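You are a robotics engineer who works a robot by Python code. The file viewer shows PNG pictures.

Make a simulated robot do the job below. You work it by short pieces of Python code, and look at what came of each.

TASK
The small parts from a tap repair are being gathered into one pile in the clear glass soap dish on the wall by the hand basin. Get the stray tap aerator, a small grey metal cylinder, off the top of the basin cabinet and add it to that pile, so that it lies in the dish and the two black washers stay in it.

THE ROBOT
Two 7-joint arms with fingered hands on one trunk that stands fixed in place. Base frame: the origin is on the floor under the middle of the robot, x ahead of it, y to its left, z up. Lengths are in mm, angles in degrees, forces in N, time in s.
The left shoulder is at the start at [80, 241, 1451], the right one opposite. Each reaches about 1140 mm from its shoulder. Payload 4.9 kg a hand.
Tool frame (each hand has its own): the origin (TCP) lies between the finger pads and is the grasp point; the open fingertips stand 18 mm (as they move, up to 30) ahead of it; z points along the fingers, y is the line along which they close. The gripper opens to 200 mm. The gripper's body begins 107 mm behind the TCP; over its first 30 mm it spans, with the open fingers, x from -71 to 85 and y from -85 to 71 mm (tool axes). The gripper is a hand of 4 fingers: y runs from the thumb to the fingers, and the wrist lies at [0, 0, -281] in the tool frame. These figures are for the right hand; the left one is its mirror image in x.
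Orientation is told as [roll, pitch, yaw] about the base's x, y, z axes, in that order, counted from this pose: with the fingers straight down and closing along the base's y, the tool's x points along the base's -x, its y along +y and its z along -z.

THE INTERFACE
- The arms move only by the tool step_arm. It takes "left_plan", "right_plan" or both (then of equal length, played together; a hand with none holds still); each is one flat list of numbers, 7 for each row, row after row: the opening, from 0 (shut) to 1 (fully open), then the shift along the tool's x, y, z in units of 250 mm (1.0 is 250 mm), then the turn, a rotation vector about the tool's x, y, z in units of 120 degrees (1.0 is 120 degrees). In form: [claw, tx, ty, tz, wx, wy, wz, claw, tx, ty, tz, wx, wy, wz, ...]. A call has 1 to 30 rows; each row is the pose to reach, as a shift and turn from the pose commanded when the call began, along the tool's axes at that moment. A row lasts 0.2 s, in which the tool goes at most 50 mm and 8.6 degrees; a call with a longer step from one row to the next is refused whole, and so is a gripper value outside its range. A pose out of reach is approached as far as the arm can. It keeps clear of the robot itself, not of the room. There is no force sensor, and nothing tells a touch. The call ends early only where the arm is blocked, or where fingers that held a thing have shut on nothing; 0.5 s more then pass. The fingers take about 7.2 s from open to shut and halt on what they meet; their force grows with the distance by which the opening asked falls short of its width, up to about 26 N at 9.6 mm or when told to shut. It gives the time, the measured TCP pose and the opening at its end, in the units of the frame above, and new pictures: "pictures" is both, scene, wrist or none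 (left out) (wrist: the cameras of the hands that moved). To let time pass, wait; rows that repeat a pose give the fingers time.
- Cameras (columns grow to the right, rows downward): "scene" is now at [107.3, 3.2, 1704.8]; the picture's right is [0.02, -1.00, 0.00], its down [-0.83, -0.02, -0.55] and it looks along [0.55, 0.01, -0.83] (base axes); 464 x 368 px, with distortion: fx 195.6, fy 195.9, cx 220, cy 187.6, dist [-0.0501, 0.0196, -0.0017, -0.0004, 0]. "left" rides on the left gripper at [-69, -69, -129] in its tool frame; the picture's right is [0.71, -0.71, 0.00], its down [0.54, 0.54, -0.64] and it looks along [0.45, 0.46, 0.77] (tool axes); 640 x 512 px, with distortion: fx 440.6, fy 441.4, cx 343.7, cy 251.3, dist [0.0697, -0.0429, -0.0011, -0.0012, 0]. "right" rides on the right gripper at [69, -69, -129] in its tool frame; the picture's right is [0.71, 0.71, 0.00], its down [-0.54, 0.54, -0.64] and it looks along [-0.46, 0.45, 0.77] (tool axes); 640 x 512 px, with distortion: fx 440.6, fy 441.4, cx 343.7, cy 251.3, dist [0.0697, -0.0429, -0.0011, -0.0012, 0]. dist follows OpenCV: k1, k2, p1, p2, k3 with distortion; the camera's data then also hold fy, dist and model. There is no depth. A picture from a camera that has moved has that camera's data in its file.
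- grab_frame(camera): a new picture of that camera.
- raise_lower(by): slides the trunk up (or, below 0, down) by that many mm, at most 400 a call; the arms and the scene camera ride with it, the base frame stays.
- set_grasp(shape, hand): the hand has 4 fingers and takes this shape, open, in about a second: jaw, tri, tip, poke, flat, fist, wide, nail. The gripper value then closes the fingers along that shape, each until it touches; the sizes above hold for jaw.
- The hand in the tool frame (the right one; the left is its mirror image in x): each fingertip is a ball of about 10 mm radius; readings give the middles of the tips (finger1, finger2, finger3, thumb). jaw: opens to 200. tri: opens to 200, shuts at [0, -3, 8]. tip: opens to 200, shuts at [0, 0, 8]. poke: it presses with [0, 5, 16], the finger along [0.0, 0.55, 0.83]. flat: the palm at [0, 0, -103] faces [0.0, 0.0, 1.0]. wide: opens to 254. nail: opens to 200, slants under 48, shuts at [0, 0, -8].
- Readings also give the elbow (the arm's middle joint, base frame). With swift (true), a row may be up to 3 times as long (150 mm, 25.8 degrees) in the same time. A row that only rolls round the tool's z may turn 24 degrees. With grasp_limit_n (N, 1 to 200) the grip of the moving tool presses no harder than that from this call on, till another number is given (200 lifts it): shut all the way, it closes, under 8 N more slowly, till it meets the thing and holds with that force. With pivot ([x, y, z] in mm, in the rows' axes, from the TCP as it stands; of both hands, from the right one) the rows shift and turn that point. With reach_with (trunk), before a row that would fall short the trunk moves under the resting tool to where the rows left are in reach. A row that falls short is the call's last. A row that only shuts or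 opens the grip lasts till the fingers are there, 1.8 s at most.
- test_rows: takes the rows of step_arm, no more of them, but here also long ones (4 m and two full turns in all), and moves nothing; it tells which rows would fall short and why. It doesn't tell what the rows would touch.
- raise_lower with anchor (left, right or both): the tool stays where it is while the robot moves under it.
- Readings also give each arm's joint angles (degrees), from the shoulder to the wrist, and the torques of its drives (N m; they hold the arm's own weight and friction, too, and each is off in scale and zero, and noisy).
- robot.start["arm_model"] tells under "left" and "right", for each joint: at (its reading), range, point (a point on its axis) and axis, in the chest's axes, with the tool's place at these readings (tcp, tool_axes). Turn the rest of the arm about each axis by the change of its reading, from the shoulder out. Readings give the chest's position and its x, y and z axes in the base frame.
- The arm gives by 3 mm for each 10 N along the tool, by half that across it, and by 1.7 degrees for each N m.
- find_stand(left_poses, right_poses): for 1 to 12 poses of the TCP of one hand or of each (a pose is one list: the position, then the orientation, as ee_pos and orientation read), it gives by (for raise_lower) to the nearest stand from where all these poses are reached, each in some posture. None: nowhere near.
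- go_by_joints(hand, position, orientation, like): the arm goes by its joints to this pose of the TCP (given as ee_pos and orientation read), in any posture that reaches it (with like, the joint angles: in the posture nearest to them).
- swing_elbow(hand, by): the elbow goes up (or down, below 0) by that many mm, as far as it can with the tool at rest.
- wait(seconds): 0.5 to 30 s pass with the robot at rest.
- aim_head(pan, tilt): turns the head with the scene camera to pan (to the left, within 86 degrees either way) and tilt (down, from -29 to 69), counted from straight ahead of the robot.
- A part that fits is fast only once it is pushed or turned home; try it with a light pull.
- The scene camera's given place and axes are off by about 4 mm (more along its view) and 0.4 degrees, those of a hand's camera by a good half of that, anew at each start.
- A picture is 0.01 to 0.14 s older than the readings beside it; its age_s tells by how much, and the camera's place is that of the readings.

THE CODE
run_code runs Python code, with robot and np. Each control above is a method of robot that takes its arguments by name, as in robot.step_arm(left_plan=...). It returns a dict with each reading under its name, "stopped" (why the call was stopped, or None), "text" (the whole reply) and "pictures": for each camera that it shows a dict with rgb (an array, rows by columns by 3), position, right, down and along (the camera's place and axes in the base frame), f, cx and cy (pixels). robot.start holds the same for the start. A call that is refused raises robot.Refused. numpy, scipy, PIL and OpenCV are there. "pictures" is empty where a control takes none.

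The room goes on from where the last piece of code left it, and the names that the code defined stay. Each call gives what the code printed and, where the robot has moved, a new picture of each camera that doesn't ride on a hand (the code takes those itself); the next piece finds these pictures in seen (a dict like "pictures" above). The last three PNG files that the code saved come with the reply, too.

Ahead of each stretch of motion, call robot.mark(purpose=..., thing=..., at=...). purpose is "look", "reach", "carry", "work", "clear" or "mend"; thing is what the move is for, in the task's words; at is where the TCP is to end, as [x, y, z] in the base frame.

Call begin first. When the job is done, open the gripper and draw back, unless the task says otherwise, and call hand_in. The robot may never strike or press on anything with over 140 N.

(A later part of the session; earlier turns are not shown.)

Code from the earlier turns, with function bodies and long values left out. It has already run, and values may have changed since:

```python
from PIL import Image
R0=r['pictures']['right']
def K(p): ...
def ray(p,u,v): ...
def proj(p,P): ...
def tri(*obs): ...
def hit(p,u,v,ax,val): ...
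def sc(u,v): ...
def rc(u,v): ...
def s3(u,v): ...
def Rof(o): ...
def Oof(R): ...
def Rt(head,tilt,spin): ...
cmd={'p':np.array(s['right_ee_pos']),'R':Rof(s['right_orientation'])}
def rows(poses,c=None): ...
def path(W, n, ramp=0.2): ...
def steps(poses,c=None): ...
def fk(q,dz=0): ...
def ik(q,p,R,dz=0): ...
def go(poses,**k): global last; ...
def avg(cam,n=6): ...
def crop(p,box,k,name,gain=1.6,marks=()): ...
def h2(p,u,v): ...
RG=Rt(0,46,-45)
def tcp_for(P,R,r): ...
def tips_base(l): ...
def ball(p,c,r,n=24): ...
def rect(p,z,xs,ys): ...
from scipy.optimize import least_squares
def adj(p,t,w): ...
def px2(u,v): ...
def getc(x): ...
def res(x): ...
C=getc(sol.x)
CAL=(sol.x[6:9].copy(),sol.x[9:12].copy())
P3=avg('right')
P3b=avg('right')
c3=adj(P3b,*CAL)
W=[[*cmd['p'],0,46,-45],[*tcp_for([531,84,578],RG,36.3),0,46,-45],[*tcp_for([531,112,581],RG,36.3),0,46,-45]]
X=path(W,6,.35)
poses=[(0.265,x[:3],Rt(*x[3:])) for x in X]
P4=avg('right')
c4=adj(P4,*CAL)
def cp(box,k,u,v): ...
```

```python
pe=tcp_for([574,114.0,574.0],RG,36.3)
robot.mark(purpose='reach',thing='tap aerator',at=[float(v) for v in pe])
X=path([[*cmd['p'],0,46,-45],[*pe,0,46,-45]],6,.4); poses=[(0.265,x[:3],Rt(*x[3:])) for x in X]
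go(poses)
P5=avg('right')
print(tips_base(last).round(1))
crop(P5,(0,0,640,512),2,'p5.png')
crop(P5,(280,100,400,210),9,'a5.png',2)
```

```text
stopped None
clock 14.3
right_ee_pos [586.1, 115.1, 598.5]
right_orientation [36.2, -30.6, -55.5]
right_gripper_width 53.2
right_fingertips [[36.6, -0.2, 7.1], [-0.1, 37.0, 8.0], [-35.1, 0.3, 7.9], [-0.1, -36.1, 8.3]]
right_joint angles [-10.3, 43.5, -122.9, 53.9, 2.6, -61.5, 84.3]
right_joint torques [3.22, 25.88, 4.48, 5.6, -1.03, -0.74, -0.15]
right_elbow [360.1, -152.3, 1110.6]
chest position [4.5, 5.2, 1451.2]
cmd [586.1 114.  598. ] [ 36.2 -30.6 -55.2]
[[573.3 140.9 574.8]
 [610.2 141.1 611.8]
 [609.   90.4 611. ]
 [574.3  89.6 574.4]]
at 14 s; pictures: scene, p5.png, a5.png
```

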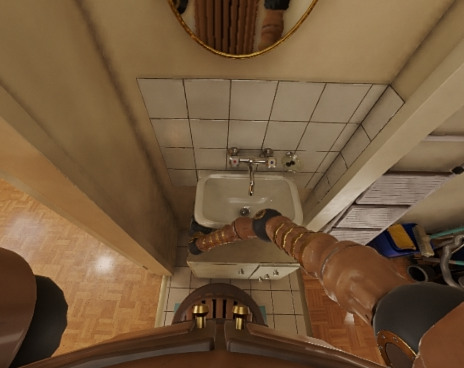

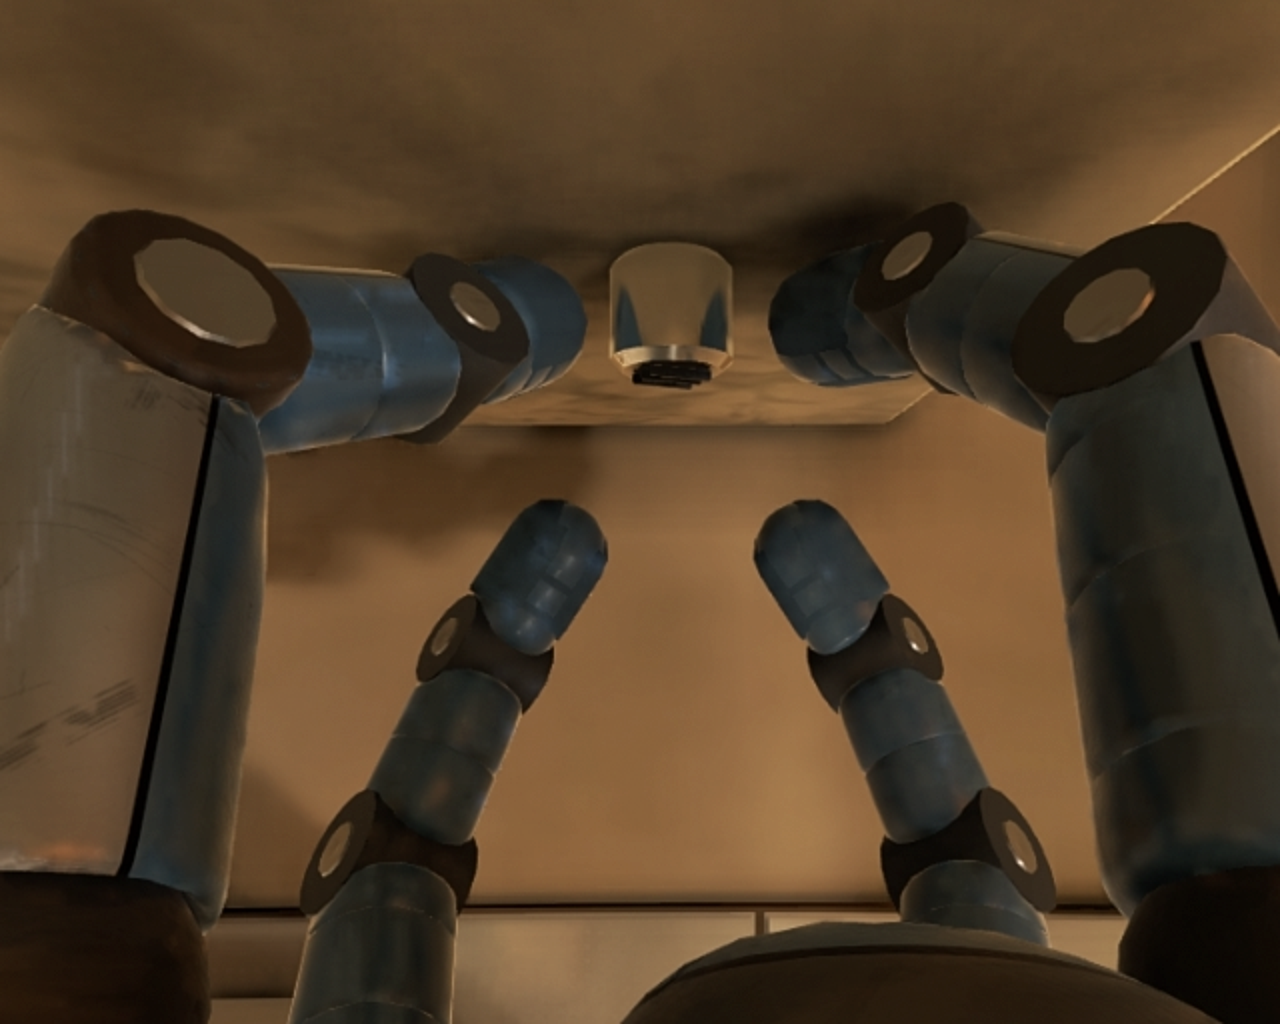

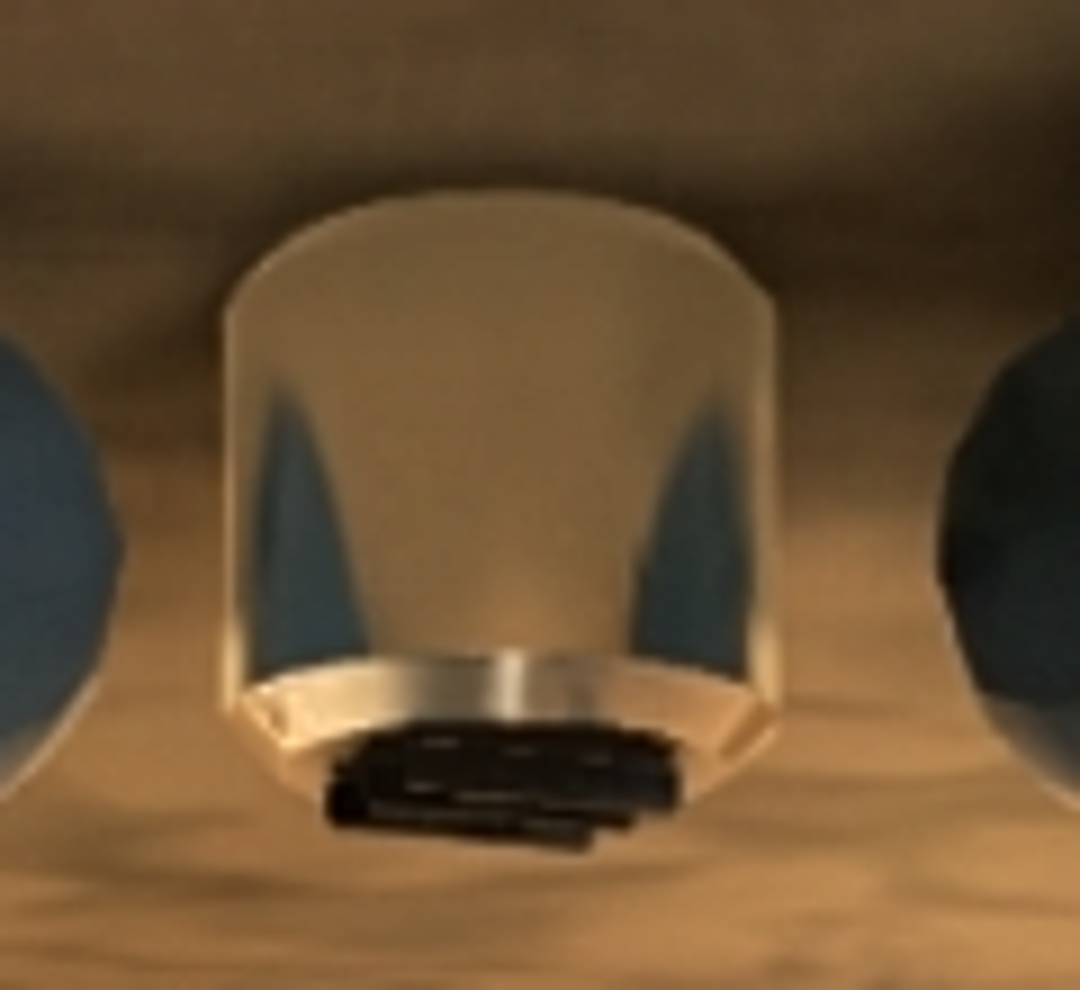

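```python
p0=cmd['p'].copy();d=np.array([1.2,-1,-3.8])
poses=[(g,p0+d*f,RG) for g,f in [(.24,.35),(.215,.7),(.19,.95),(.165,1),(.165,1)]]
go(poses)
P6=avg('right')
print(tips_base(last).round(1))
crop(P6,(0,0,640,512),2,'p6.png')
crop(P6,(260,100,420,230),7,'a6.png',2)
```

```text
stopped None
clock 16.0
right_ee_pos [585.9, 114.5, 594.2]
right_orientation [36.2, -30.4, -55.5]
right_gripper_width 35.5
right_fingertips [[17.0, 7.9, 3.3], [-0.4, 10.3, -0.8], [-5.2, -4.1, -4.5], [-0.1, -22.4, 4.7]]
right_joint angles [-10.6, 43.1, -122.8, 52.9, 2.3, -60.8, 84.4]
right_joint torques [3.55, 26.94, 3.97, 5.44, -1.23, -0.72, -0.15]
right_elbow [356.3, -153.6, 1113.4]
chest position [4.5, 5.3, 1451.2]
cmd [587.3 113.  594.2] [ 36.2 -30.6 -55.2]
[[583.9 132.1 587.3]
 [590.6 121.5 600.2]
 [583.2 107.9 597.9]
 [578.2  98.7 579.6]]
at 16 s; pictures: scene, p6.png, a6.png
```

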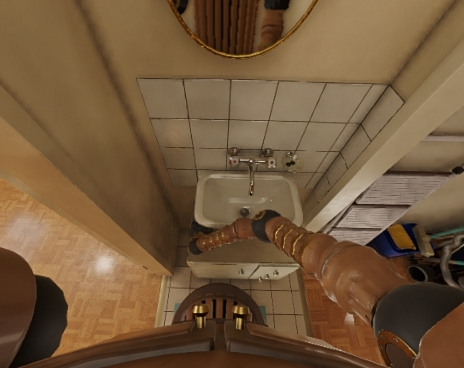

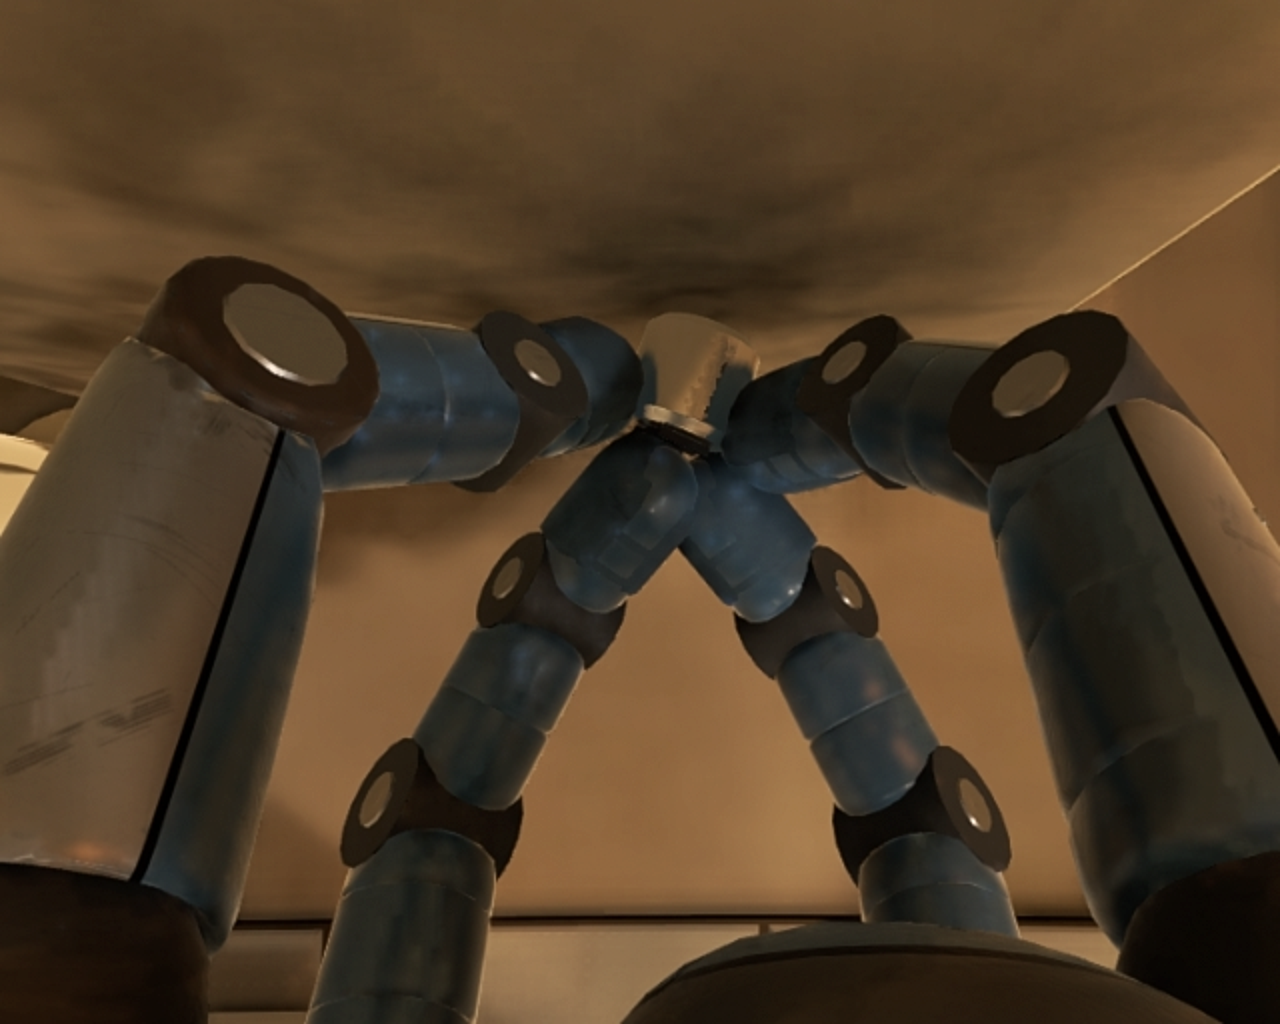

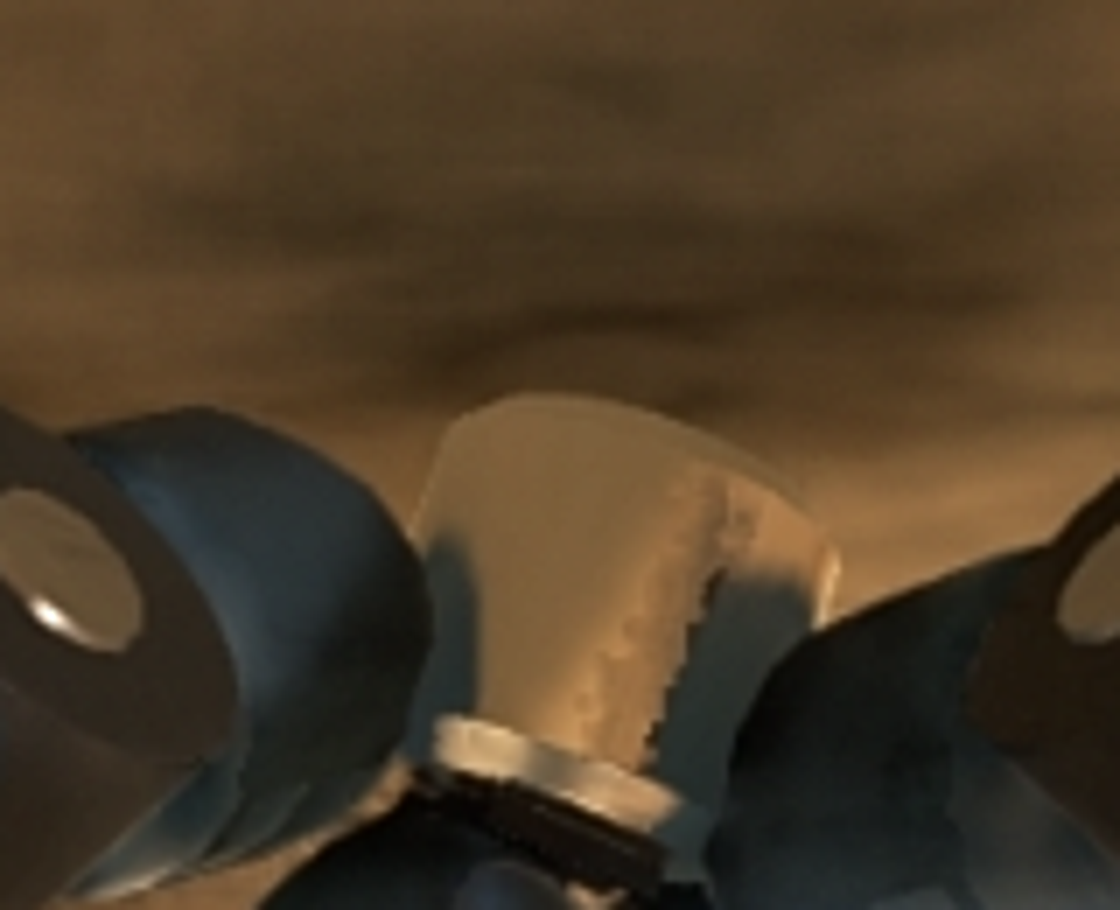

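```python
robot.mark(purpose='carry',thing='tap aerator',at=[690,-310,1055])
W=[[*cmd['p'],0,46,-45],[510,108,612,0,45,-45],[425,98,640,0,40,-45]]
X=path(W,10,.35); poses=[(0.165,x[:3],Rt(*x[3:])) for x in X]
go(poses)
P7=avg('right')
print(tips_base(last).round(1))
crop(P7,(0,0,640,512),2,'p7.png')
a=[np.clip(p['rgb'][140:270,280:410].astype(float)*2.5,0,255).astype(np.uint8) for p in (P6,P7)]
Image.fromarray(np.hstack(a)).resize((260*6,130*6),Image.BICUBIC).save('cmp.png')
```

```text
stopped None
clock 18.5
right_ee_pos [424.2, 98.3, 640.7]
right_orientation [30.7, -27.1, -52.4]
right_gripper_width 35.5
right_fingertips [[24.3, 1.4, 6.4], [0.1, 16.8, 3.9], [-17.4, -0.1, 2.9], [-0.1, -26.2, 6.3]]
right_joint angles [-0.1, 43.4, -130.9, 82.3, 2.4, -80.2, 85.6]
right_joint torques [3.74, 20.16, 6.81, 10.16, -1.07, -0.75, -0.21]
right_elbow [368.9, -209.6, 1107.9]
chest position [4.1, 5.1, 1451.7]
cmd [425.  98. 640.] [ 30.7 -27.  -52.5]
[[415.9 116.4 625.4]
 [435.7 110.3 645.3]
 [435.5  86.  646.4]
 [414.2  79.7 624. ]]
at 18 s; pictures: scene, p7.png, cmp.png
```

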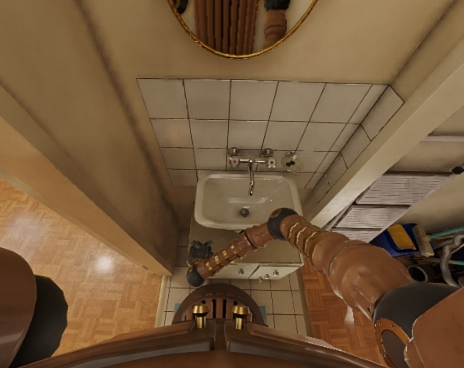

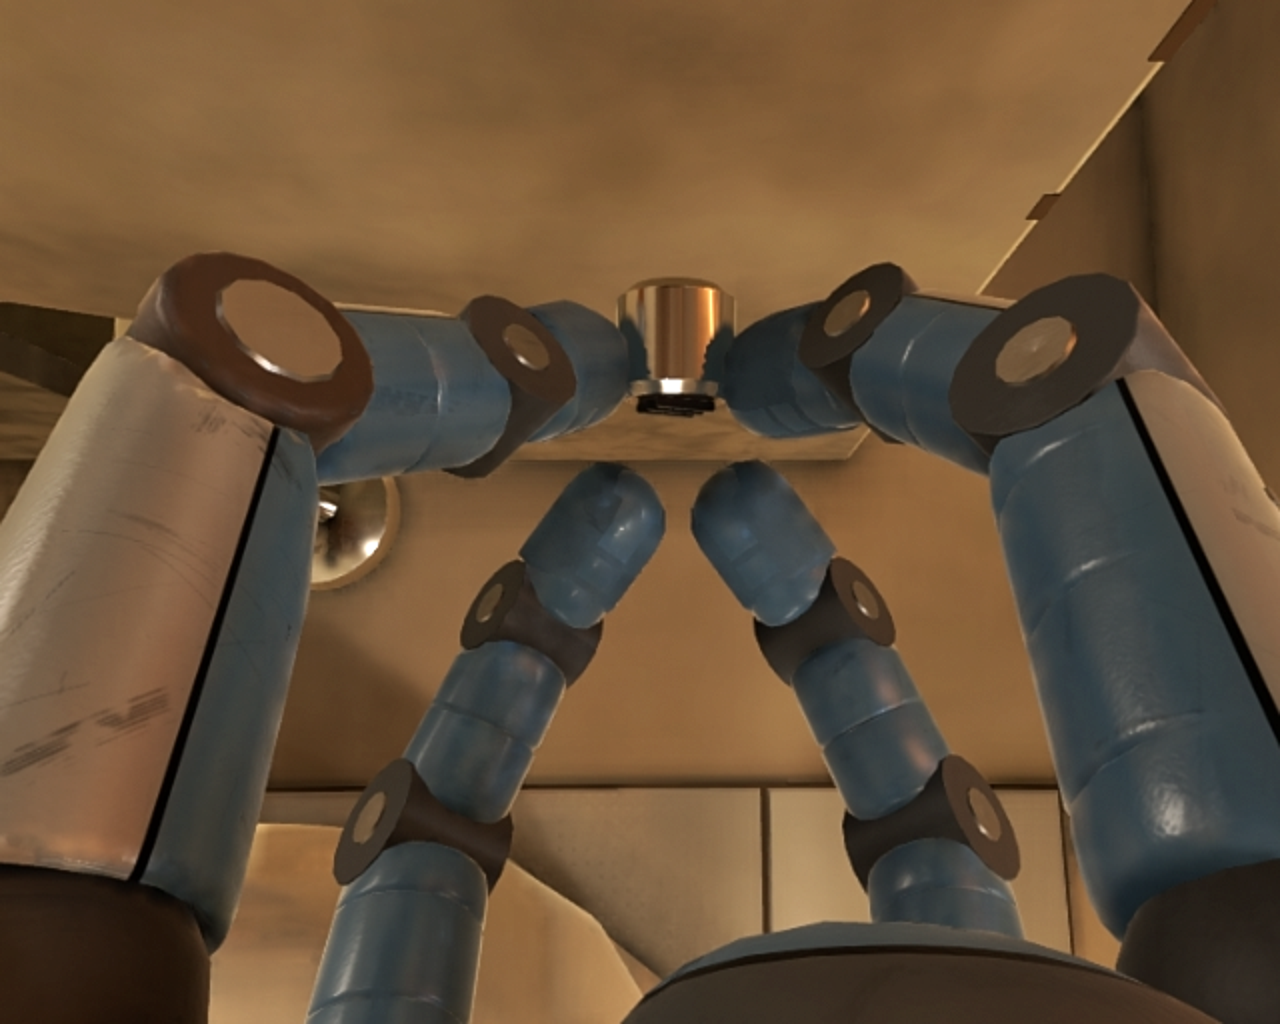

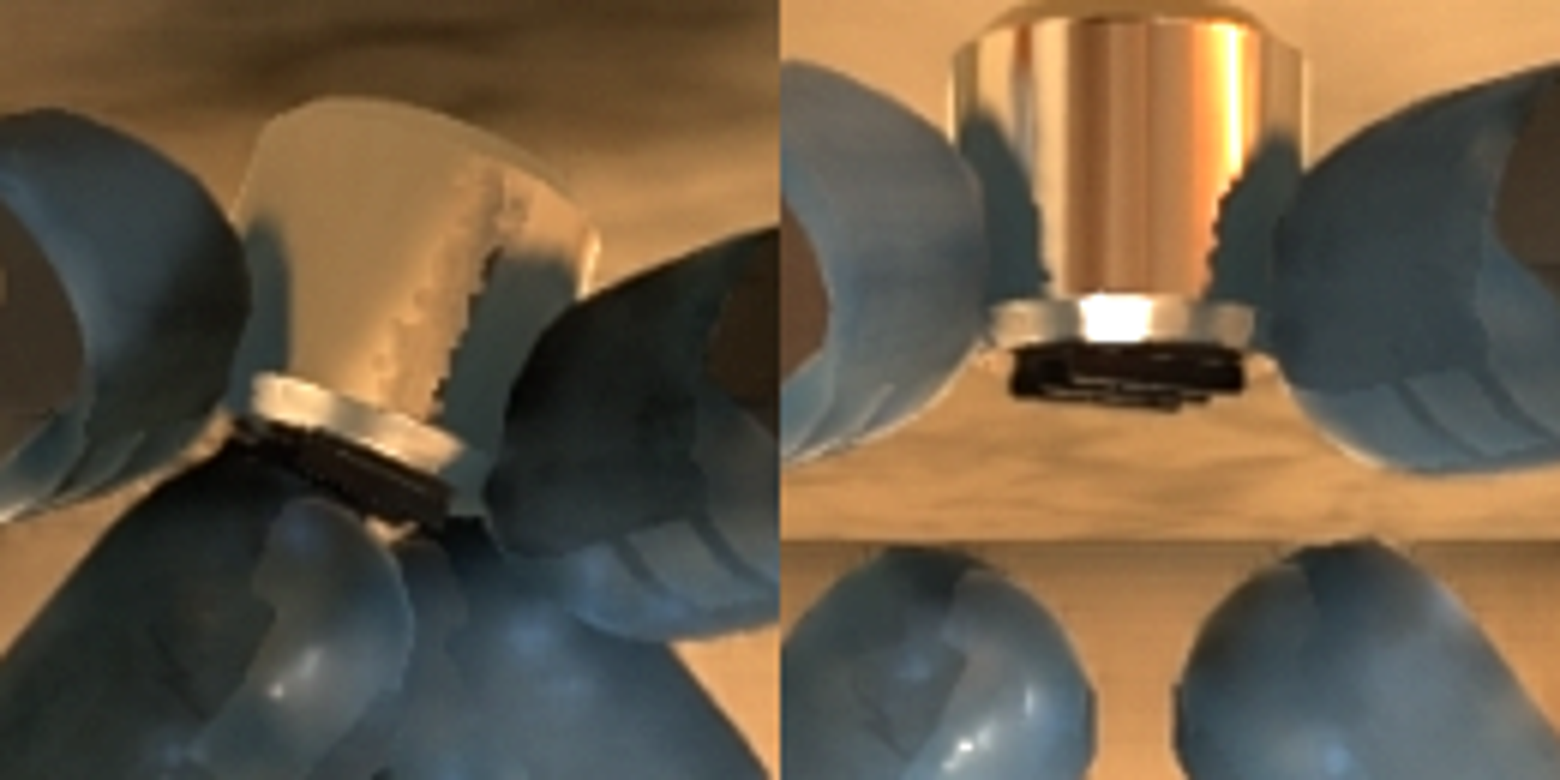

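```python
import time
time.sleep(2)
g=robot.grab_frame(camera='right');print(g['text'])
P8=avg('right')
a=[np.clip(p['rgb'][125:255,275:405].astype(float)*2.5,0,255).astype(np.uint8) for p in (P7,P8)]
Image.fromarray(np.hstack(a)).resize((260*5,130*5),Image.BICUBIC).save('cmp.png')
crop(R0,(235,95,365,215),9,'dish0.png',1.8)
```

```text
taken
at 18 s; pictures: cmp.png, dish0.png
```

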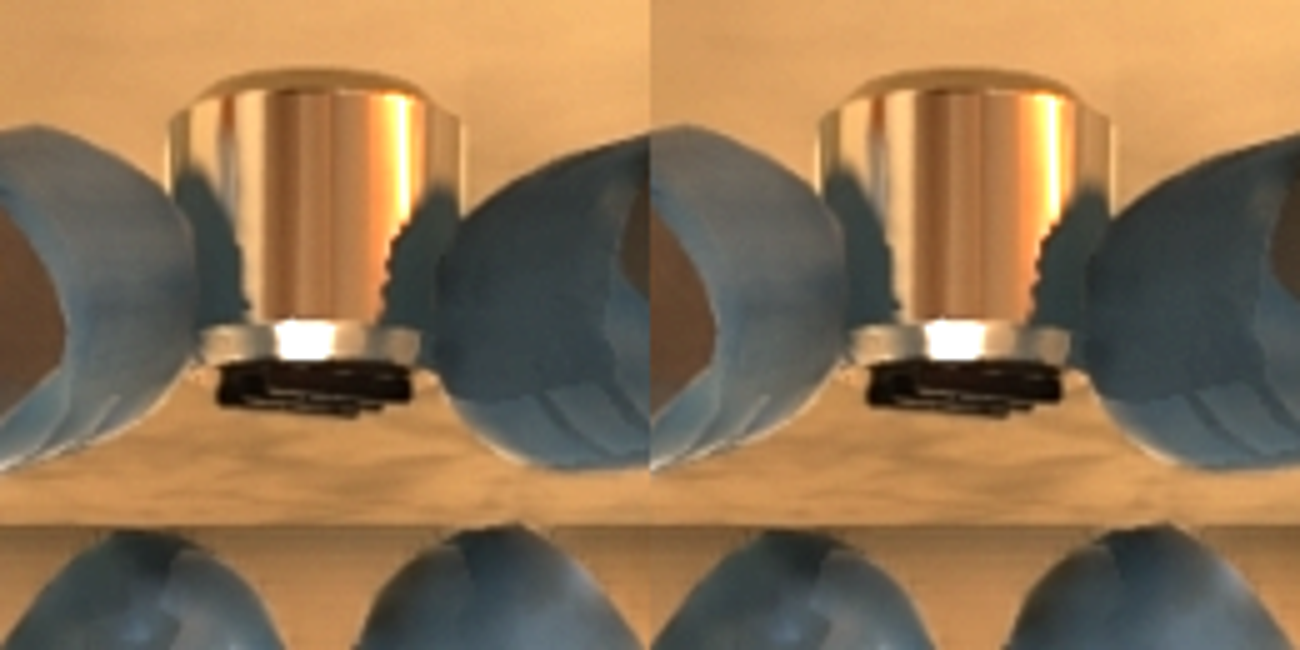

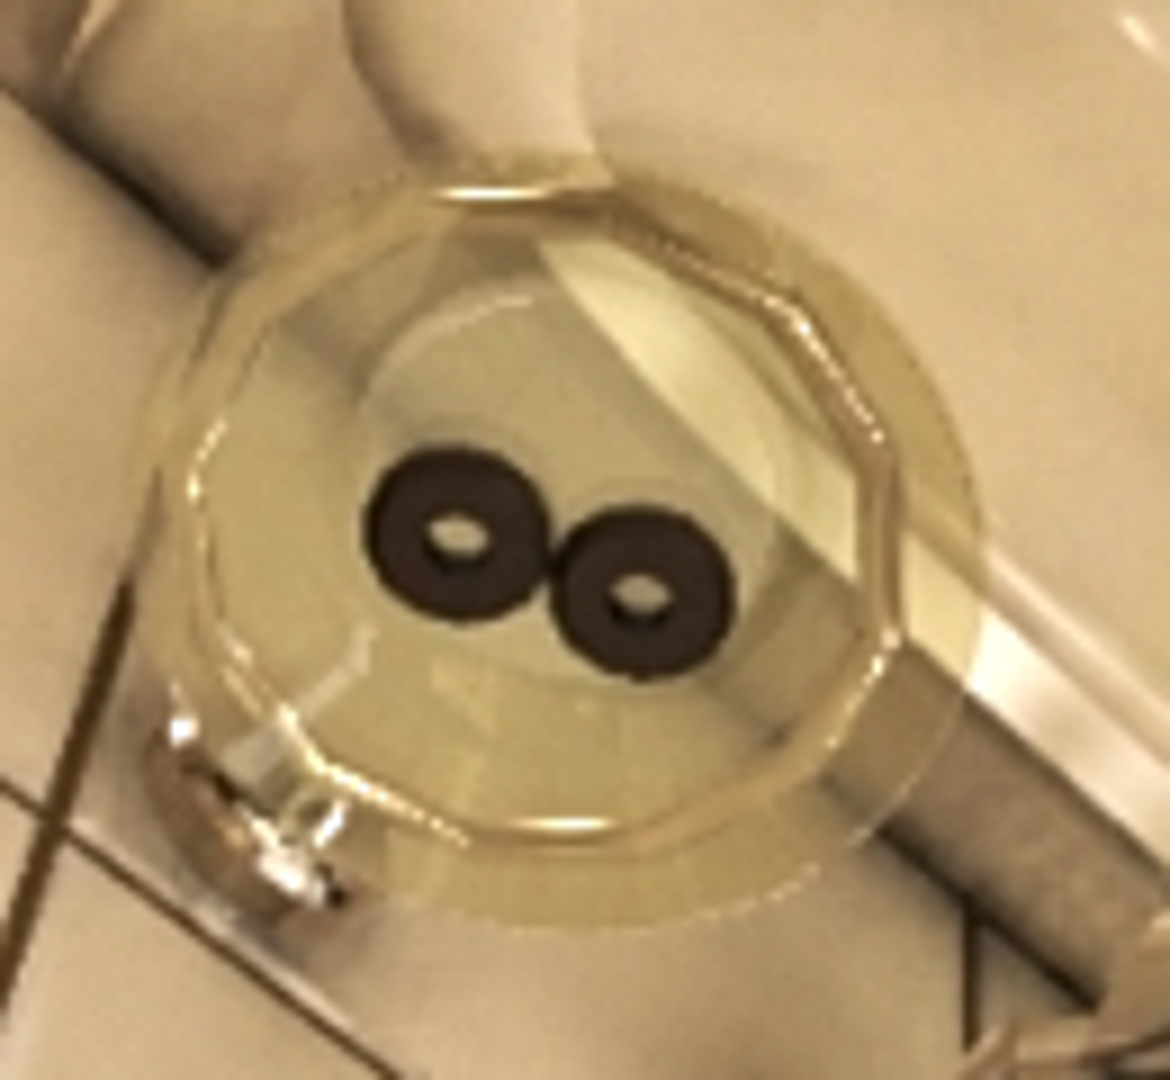

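```python
cR=C['R0']
for z in (1035,1045,1055):
    pts=np.array([hit(cR,*cp((235,95),9,*uv),2,z) for uv in [(125,520),(985,570),(550,155),(590,932),(860,270),(850,850),(240,260)]])
    f=least_squares(lambda c:np.hypot(*(pts[:,:2]-c[:2]).T)-c[2],[700,-300,50]);print('rim',z,f.x.round(1))
pts=np.array([hit(cR,*cp((235,95),9,*uv),2,1022) for uv in [(355,460),(780,480),(540,275),(560,680)]])
f=least_squares(lambda c:np.hypot(*(pts[:,:2]-c[:2]).T)-c[2],[700,-300,30]);print('floor',f.x.round(1))
W=[[*cmd['p'],0,40,-45],[368,75,760,0,28,-45],[370,30,920,0,20,-45],[470,-70,1075,0,19,-45],[570,-230,1120,0,26,-45],[645,-315,1112,0,33,-45]]
X=path(W,30,.18); poses=[(0.165,x[:3],Rt(*x[3:])) for x in X]
print(steps(poses))
t=robot.test_rows(right_plan=rows(poses)); print(t['text'])
q=last['right_joint angles']
for i,(g,p,R) in enumerate(poses):
    q,e=ik(q,p,R)
    kn=np.array([[75,0,-50],[0,75,-50],[-75,0,-50],[0,-75,-50]])@R.T+p
    if i%2==1: pts=fk(q)[0]; print(i,q.round(),round(e,3),'elb',pts[3].round(),'wr',pts[5].round(),'tcp',p.round(),'knx',kn[:,0].max().round())
```

```text
rim 1035 [ 700.4 -306.3   52.8]
rim 1045 [ 695.9 -309.2   51.7]
rim 1055 [ 691.3 -312.1   50.5]
floor [ 697.1 -309.6   27. ]
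(np.float64(36.57397619430726), np.float64(2.703929631398762))
every row is in reach
right fingertips at the last pose, as now bent (base frame): [[633.0, -298.0, 1098.0], [656.0, -303.0, 1115.0], [656.0, -328.0, 1117.0], [632.0, -334.0, 1096.0]]
1 [   1.   44. -131.   85.    4.  -81.   85.] 0.0 elb [ 372. -214. 1113.] wr [242.  96. 870.] tcp [417.  96. 651.] knx 428.0
3 [   4.   47. -131.   93.    7.  -84.   83.] 0.0 elb [ 387. -232. 1125.] wr [235.  91. 913.] tcp [395.  91. 683.] knx 410.0
5 [   9.   50. -131.  105.   13.  -88.   81.] 0.0 elb [ 407. -258. 1146.] wr [232.  80. 981.] tcp [371.  80. 737.] knx 392.0
7 [  13.   55. -129.  115.   19.  -91.   78.] 0.0 elb [ 429. -288. 1174.] wr [ 248.   66. 1054.] tcp [368.  66. 800.] knx 395.0
9 [  17.   59. -125.  125.   27.  -94.   76.] 0.0 elb [ 446. -317. 1204.] wr [ 265.   48. 1128.] tcp [369.  48. 867.] knx 400.0
11 [  20.   63. -121.  133.   33.  -98.   75.] 0.0 elb [ 456. -344. 1231.] wr [ 275.   27. 1191.] tcp [370.  27. 927.] knx 403.0
13 [  25.   68. -116.  139.   39. -100.   72.] 0.0 elb [ 464. -379. 1267.] wr [2.98e+02 1.00e+00 1.25e+03] tcp [391.   1. 985.] knx 425.0
15 [  31.   73. -109.  141.   47.  -99.   66.] 0.0 elb [ 463. -427. 1311.] wr [ 338.  -31. 1303.] tcp [ 430.  -31. 1038.] knx 464.0
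17 [  38.   78. -105.  142.   53.  -95.   59.] 0.0 elb [ 446. -478. 1348.] wr [ 378.  -69. 1340.] tcp [ 469.  -69. 1074.] knx 503.0
19 [  46.   81. -102.  142.   55.  -91.   51.] 0.0 elb [ 412. -532. 1377.] wr [ 405. -118. 1360.] tcp [ 502. -118. 1097.] knx 534.0
21 [  56.   85. -102.  142.   55.  -86.   43.] 0.0 elb [ 362. -585. 1401.] wr [ 426. -176. 1372.] tcp [ 535. -176. 1114.] knx 565.0
23 [  64.   86. -102.  139.   53.  -80.   35.] 0.0 elb [ 312. -622. 1414.] wr [ 448. -233. 1372.] tcp [ 572. -233. 1120.] knx 598.0
25 [  69.   86. -103.  135.   50.  -74.   28.] 0.0 elb [ 278. -642. 1415.] wr [ 472. -279. 1362.] tcp [ 611. -279. 1118.] knx 632.0
27 [  71.   86. -103.  132.   48.  -69.   25.] 0.0 elb [ 261. -649. 1412.] wr [ 487. -306. 1352.] tcp [ 636. -306. 1114.] knx 655.0
29 [  72.   86. -104.  131.   47.  -68.   24.] 0.0 elb [ 257. -651. 1410.] wr [ 492. -315. 1347.] tcp [ 645. -315. 1112.] knx 662.0
at 18 s; pictures: scene
```

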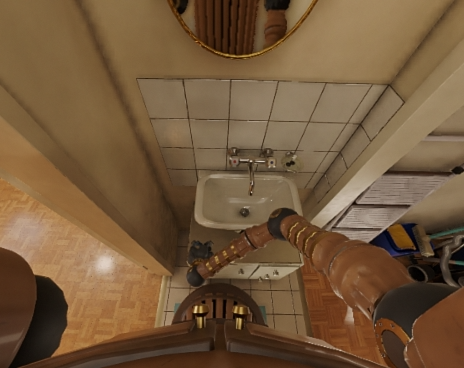

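```python
robot.mark(purpose='carry',thing='tap aerator',at=[690,-317,1052])
go(poses)
P9=avg('right')
print(tips_base(last).round(1))
crop(P9,(0,0,640,512),2,'p9.png',1.4)
```

```text
stopped None
clock 24.9
right_ee_pos [645.0, -315.0, 1111.1]
right_orientation [24.7, -22.6, -50.1]
right_gripper_width 33.9
right_fingertips [[22.6, 1.7, 7.4], [0.0, 18.6, 5.3], [-18.6, -0.7, 5.9], [0.5, -24.4, 7.0]]
right_joint angles [72.5, 85.8, -103.5, 131.9, 46.8, -68.3, 23.8]
right_joint torques [4.28, 27.35, 13.44, 6.08, -1.16, 0.5, -0.21]
right_elbow [254.1, -651.7, 1405.2]
chest position [4.7, 1.6, 1452.0]
cmd [ 645. -315. 1112.] [ 24.7 -22.7 -50. ]
[[ 636.7 -297.8 1096.9]
 [ 658.9 -301.9 1113.8]
 [ 658.8 -328.7 1113. ]
 [ 634.  -331.9 1095.6]]
at 25 s; pictures: scene, p9.png
```

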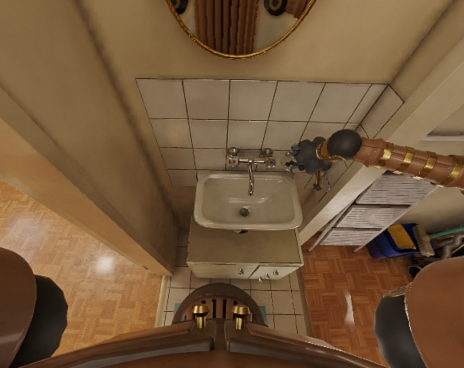

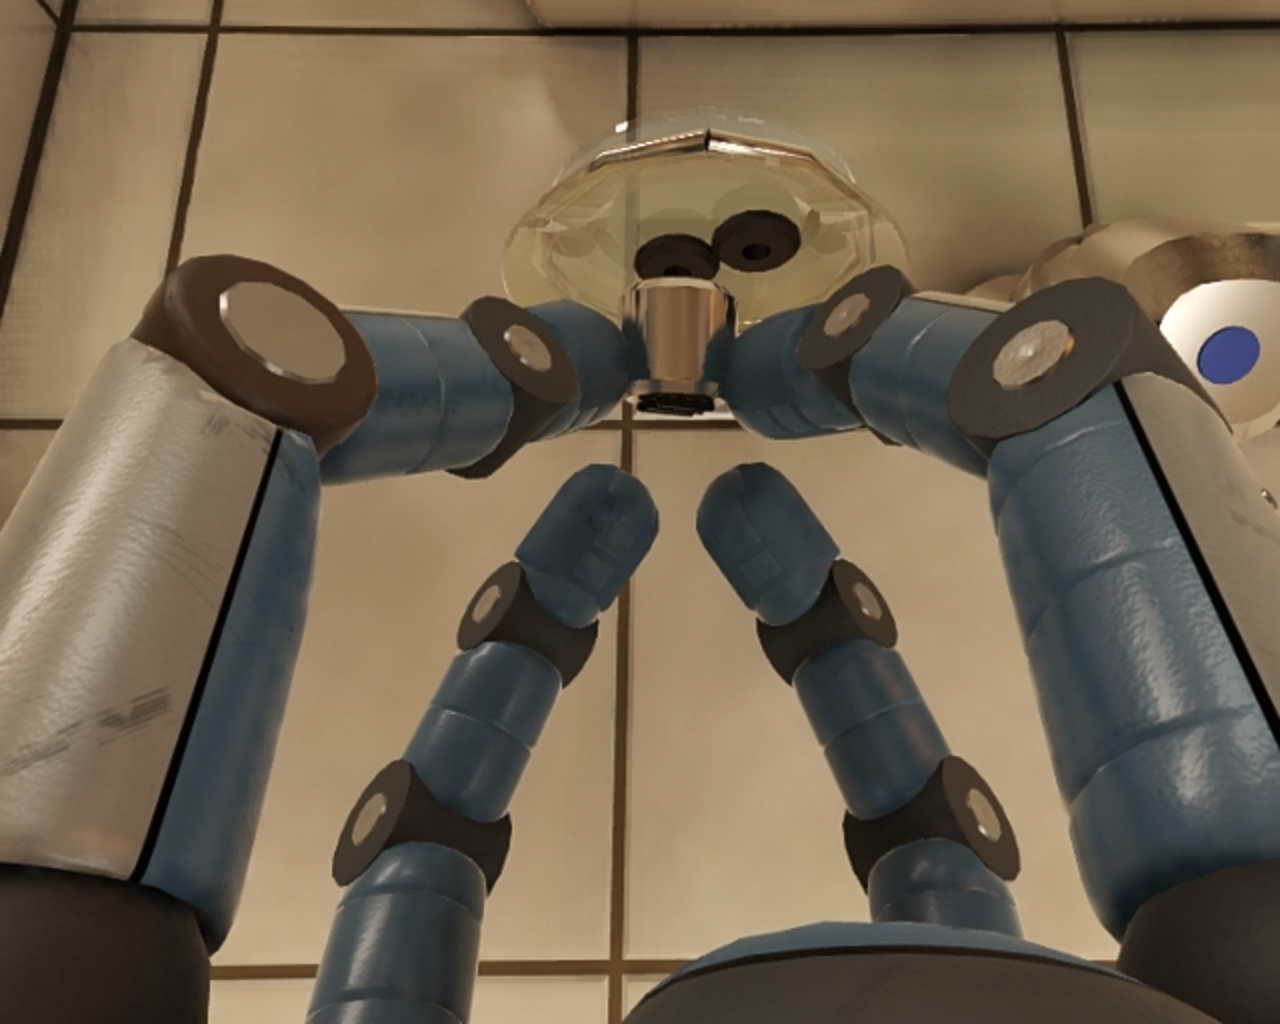

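```python
c9=adj(P9,*CAL)
wl=tri((cR,*cp((235,95),9,642,597)),(c9,*px2(757,244)));wr=tri((cR,*cp((235,95),9,458,538)),(c9,*px2(677,263)))
print(wl,wr,'blue',tri((cR,*px2(779,431)),(c9,*px2(1229,355))))
o=[(cR,*cp((235,95),9,*uv)) for uv in [(125,520),(985,570),(550,155),(590,932),(860,270),(850,850),(240,260)]]+[(c9,*px2(*uv)) for uv in [(501,265),(909,262),(520,222),(890,222)]]
def rr(c):
    out=[]
    for a in o:
        O,d=ray(*a);P=O+d*(c[2]-O[2])/d[2];out.append(np.hypot(*(P[:2]-c[:2]))-c[3])
    return out
f=least_squares(rr,[697,-309,1045,52]);print('rim',f.x.round(1),np.round(f.fun,1));RIM=f.x
th=np.linspace(0,2*np.pi,40)
circ=lambda c,r:np.c_[c[0]+r*np.cos(th),c[1]+r*np.sin(th),np.full(40,c[2])]
crop(P9,(235,40,475,220),5,'d9.png',1.5,np.vstack([proj(c9,circ(RIM,RIM[3])),proj(c9,circ([RIM[0],RIM[1],wl[0][2]-3],27))]))
# aerator in the tool frame
O,d=ray(c9,*px2(677,345));A=O+d*162/(d@c9['along']);Rm=Rof(last['right_orientation']);At=Rm.T@(A-last['right_ee_pos']);print(A,At)
```

```text
(array([ 699.4, -294.5, 1028.2]), [0.2, 0.2]) (array([ 709.9, -316.1, 1027.4]), [0.0, 0.0]) blue (array([ 659.8, -201.7, 1081.4]), [0.7, 0.7])
rim [ 696.2 -308.9 1044.4   51.8] [ 0.4 -0.6 -0.6 -0.2  1.   0.  -0.2 -0.   0.4 -0.  -0.2]
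[ 637.33977425 -314.88818608 1090.1101648 ] [ 12.68181918 -12.5684419   13.43392993]
at 25 s; pictures: d9.png
```

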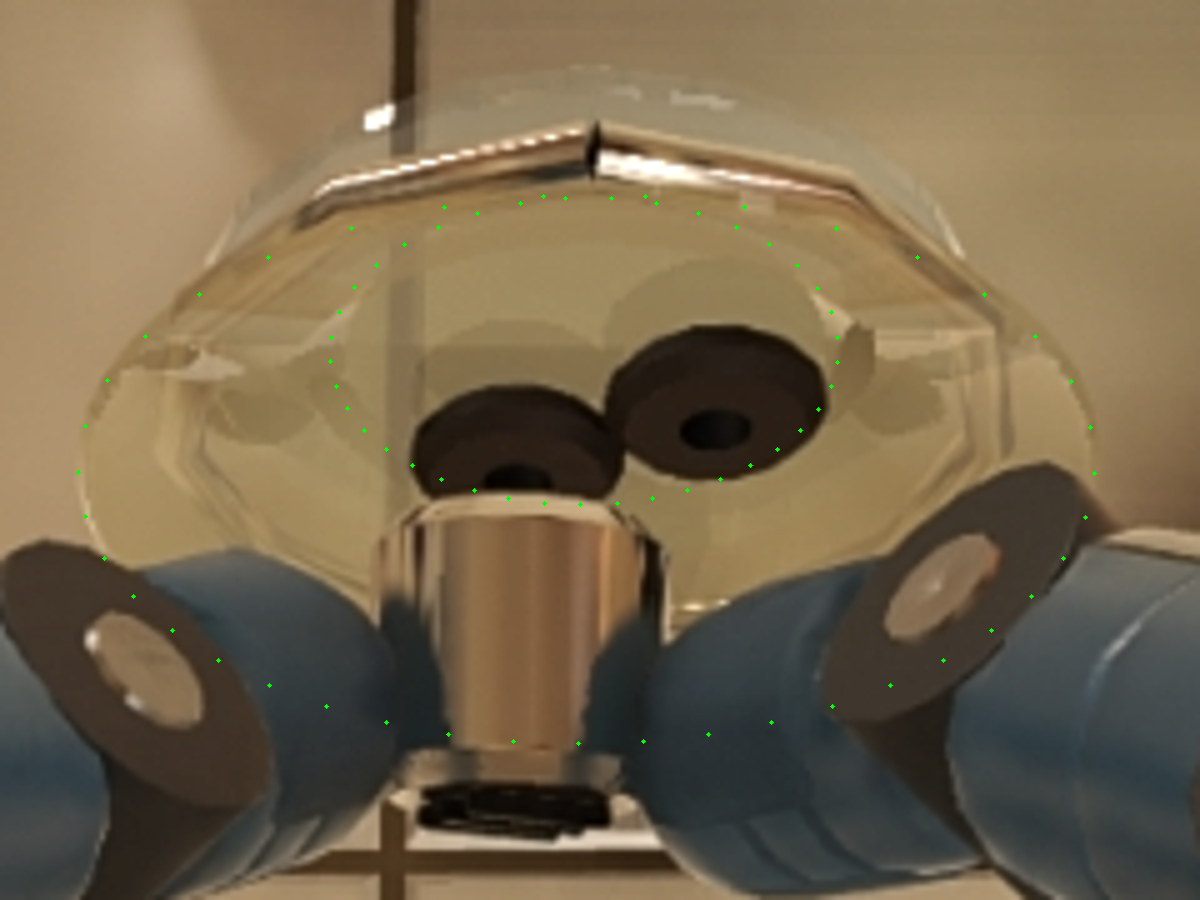

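```python
def toolhit(uv,ax,val):
    O,d=ray(c9,*px2(*uv));O=Rm.T@(O-last['right_ee_pos']);d=Rm.T@d;return (O+d*(val-O[ax])/d[ax]).round(1)
for off in (9,11):
    print(off,'thumb',toolhit((527,347),0,off),toolhit((282,333),0,off),'f1',toolhit((846,314),1,-off),toolhit((1032,353),1,-off),'f3',toolhit((486,603),1,-off),toolhit((368,812),1,-off))
prof=np.array([[0,1023.5],[27,1023.5],[40,1032],[49,1044.4],[52,1044.4]]);pp=np.vstack([np.linspace(a,b,25) for a,b in zip(prof,prof[1:])])
def clear(p,R,r):
    j1=np.array([r+17,-13.]);j2=np.array([r+36,-45.]);t0=np.array([r,7.])
    pts=np.vstack([np.linspace(t0,j1,10),np.linspace(j1,j2,10)]);out=[]
    for e in ([1,0],[0,-1]):
        P=np.c_[pts[:,:1]*e,pts[:,1]]@R.T+p;rz=np.c_[np.hypot(*(P[:,:2]-RIM[:2]).T),P[:,2]]
        out.append(round(float(np.linalg.norm(rz[:,None]-pp,axis=2).min()-10.5),1))
    return out
for tilt in (25,30,35,40):
  for head in (0,15,28):
    R=Rt(head,tilt,-45);a=np.radians(56-tilt);h=10*np.cos(a)+9.5*np.sin(a)
    Ac=np.array([687,-314,1023.5+h+1]);p=Ac-R@At
    print(tilt,head,Ac.round(1),p.round(1),clear(p,R,25),clear(p,R,31))
```

```text
9 thumb [  9.  -39.2 -15.7] [  9.  -66.1 -46.2] f1 [ 44.6  -9.  -12.6] [ 63.6  -9.  -46.8] f3 [-42.5  -9.  -11.8] [-65.7  -9.  -45.4]
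11 thumb [ 11.  -40.2 -19.3] [ 11.  -66.1 -48.9] f1 [ 45.5 -11.  -16.5] [ 63.8 -11.  -49.6] f3 [-38.7 -11.  -15.8] [-61.1 -11.  -48.2]
25 0 [ 687. -314. 1038.] [ 697.5 -314.1 1057.7] [5.2, 1.5] [0.7, -3.1]
25 15 [ 687. -314. 1038.] [ 697.2 -311.4 1057.7] [3.8, 2.1] [-0.5, -2.3]
25 28 [ 687. -314. 1038.] [ 696.3 -309.1 1057.7] [3.0, 2.8] [-1.5, -1.6]
30 0 [ 687.  -314.  1037.7] [ 695.7 -314.1 1058.2] [2.6, -0.8] [-2.0, -5.1]
30 15 [ 687.  -314.  1037.7] [ 695.5 -311.8 1058.2] [1.3, -0.3] [-3.1, -4.6]
30 28 [ 687.  -314.  1037.7] [ 694.8 -310.  1058.2] [0.5, 0.4] [-3.8, -4.0]
35 0 [ 687.  -314.  1037.2] [ 693.9 -314.1 1058.5] [-0.1, -3.2] [-5.0, -7.3]
35 15 [ 687.  -314.  1037.2] [ 693.7 -312.3 1058.5] [-1.5, -2.7] [-5.8, -7.1]
35 28 [ 687.  -314.  1037.2] [ 693.1 -310.8 1058.5] [-2.2, -2.3] [-6.3, -6.4]
40 0 [ 687.  -314.  1036.7] [ 692.  -314.1 1058.5] [-3.4, -5.9] [-8.1, -9.9]
40 15 [ 687.  -314.  1036.7] [ 691.9 -312.8 1058.5] [-4.3, -5.5] [-8.6, -9.7]
40 28 [ 687.  -314.  1036.7] [ 691.5 -311.7 1058.5] [-5.1, -5.2] [-9.1, -9.1]
at 25 s; pictures: none, as the robot has not moved
```

```python
RP=Rt(15,28,-45);pe=np.array([687,-313.5,1040.3])-RP@At
W=[[*cmd['p'],0,33,-45],[688,-312,1092,10,29,-45],[*pe,15,28,-45]]
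X=path(W,11,.35); poses=[(0.165,x[:3],Rt(*x[3:])) for x in X]
cl=[clear(p,R,25) for g,p,R in poses];print(cl,clear(pe,RP,30))
t=robot.test_rows(right_plan=rows(poses)); print(t['text'])
if np.min(cl)>1 and t['text'].startswith('every row'):
    robot.mark(purpose='carry',thing='tap aerator',at=[float(v) for v in pe])
    go(poses)
    P10=avg('right')
    print(tips_base(last).round(1))
    crop(P10,(0,0,640,512),2,'p10.png',1.4)
```

```text
[[42.5, 43.2], [41.7, 42.0], [40.2, 40.2], [37.7, 37.5], [34.8, 34.3], [31.6, 30.8], [27.1, 26.2], [19.0, 17.8], [11.3, 10.0], [6.2, 4.9], [4.5, 3.1]] [0.9, -0.5]
every row is in reach
right fingertips at the last pose, as now bent (base frame): [[681.0, -297.0, 1048.0], [705.0, -295.0, 1063.0], [712.0, -321.0, 1063.0], [688.0, -332.0, 1046.0]]
stopped None
clock 27.6
right_ee_pos [694.4, -311.5, 1060.1]
right_orientation [20.5, -19.4, -33.6]
right_gripper_width 32.7
right_fingertips [[24.4, 1.6, 7.2], [0.1, 23.0, 7.5], [-23.5, -0.1, 7.1], [-0.4, -27.2, 8.2]]
right_joint angles [67.7, 86.0, -106.7, 117.9, 58.2, -55.9, 0.5]
right_joint torques [4.43, 28.85, 12.6, 5.1, -0.34, 0.8, -0.19]
right_elbow [284.1, -636.0, 1408.8]
chest position [4.7, 1.6, 1454.5]
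cmd [ 696.2 -311.1 1060.5] [ 20.6 -19.4 -33.6]
[[ 679.2 -296.6 1046.2]
 [ 707.4 -291.1 1061. ]
 [ 716.  -323.  1061.6]
 [ 687.  -333.7 1044. ]]
at 28 s; pictures: scene, p10.png
```

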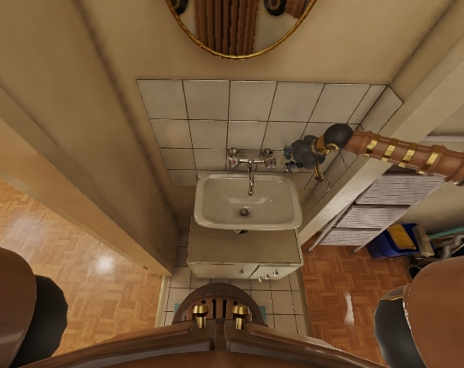

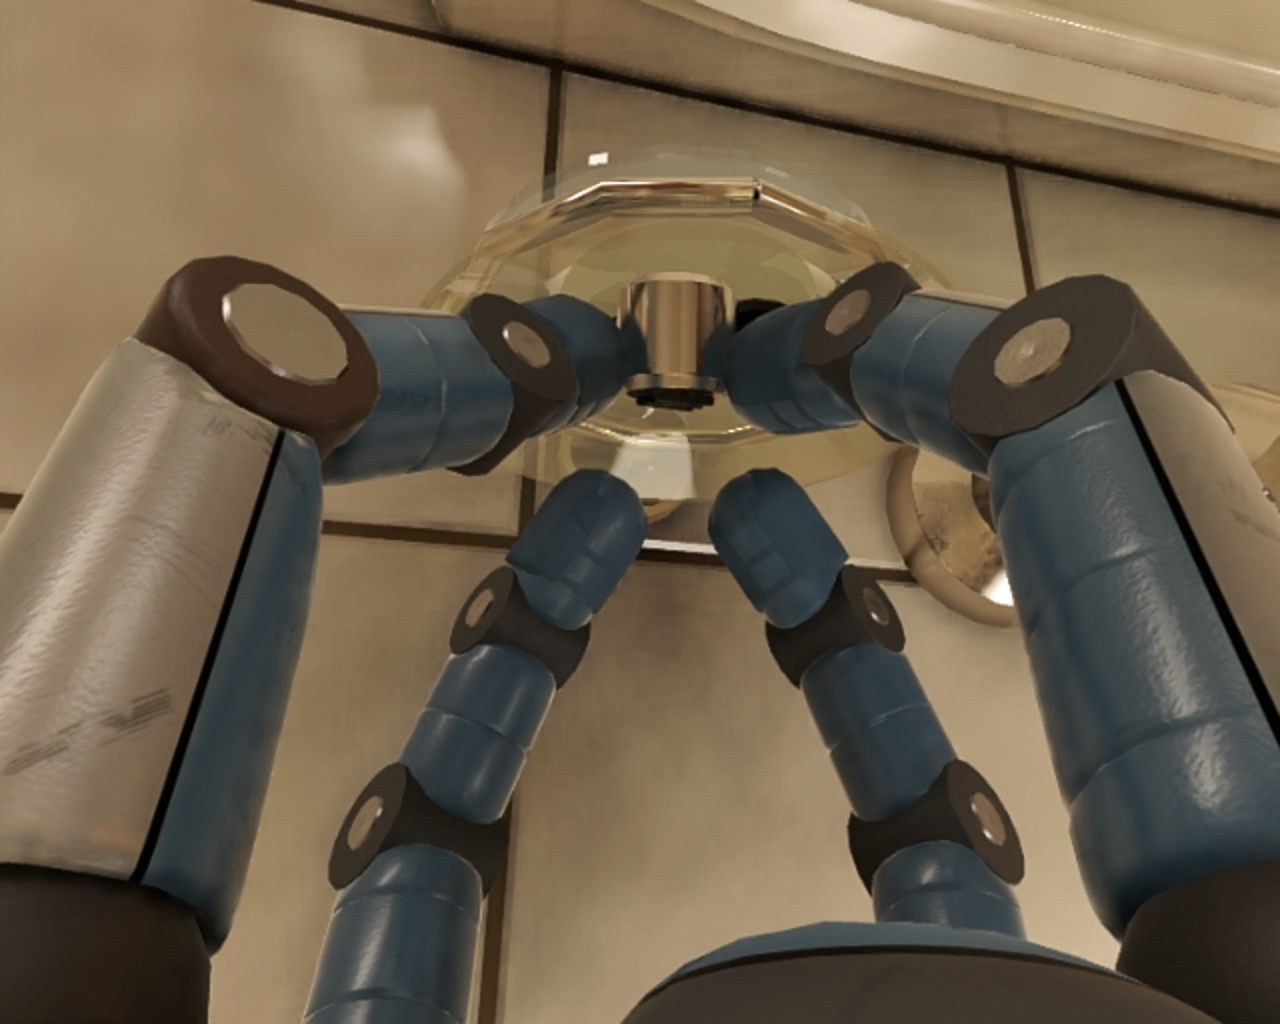

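```python
robot.mark(purpose='clear',thing='tap aerator',at=[580,-335,1200])
p0=cmd['p'].copy();d=np.array([4.5,1.2,4.5])
poses=[(g,p0+d*f,RP) for g,f in [(.19,.1),(.21,.45),(.225,.8),(.225,1)]]
go(poses)
P11=avg('right')
print(tips_base(last).round(1))
crop(P11,(180,50,500,306),4,'p11.png',1.5)
```

```text
stopped None
clock 29.1
right_ee_pos [699.8, -309.9, 1066.1]
right_orientation [20.5, -19.4, -33.7]
right_gripper_width 45.2
right_fingertips [[33.1, 0.1, 8.4], [-0.4, 31.8, 8.3], [-31.8, 0.2, 8.2], [-0.5, -32.6, 7.7]]
right_joint angles [67.1, 87.1, -106.4, 117.6, 59.2, -55.7, 0.7]
right_joint torques [4.12, 28.65, 13.43, 5.38, -0.66, 0.8, -0.13]
right_elbow [289.5, -636.5, 1416.7]
chest position [4.8, 2.2, 1450.2]
cmd [ 700.7 -309.9 1065. ] [ 20.6 -19.4 -33.6]
[[ 677.7 -291.5 1047.7]
 [ 717.3 -282.3 1069.4]
 [ 728.6 -325.4 1069.5]
 [ 689.9 -336.8 1048.7]]
at 29 s; pictures: scene, p11.png
```

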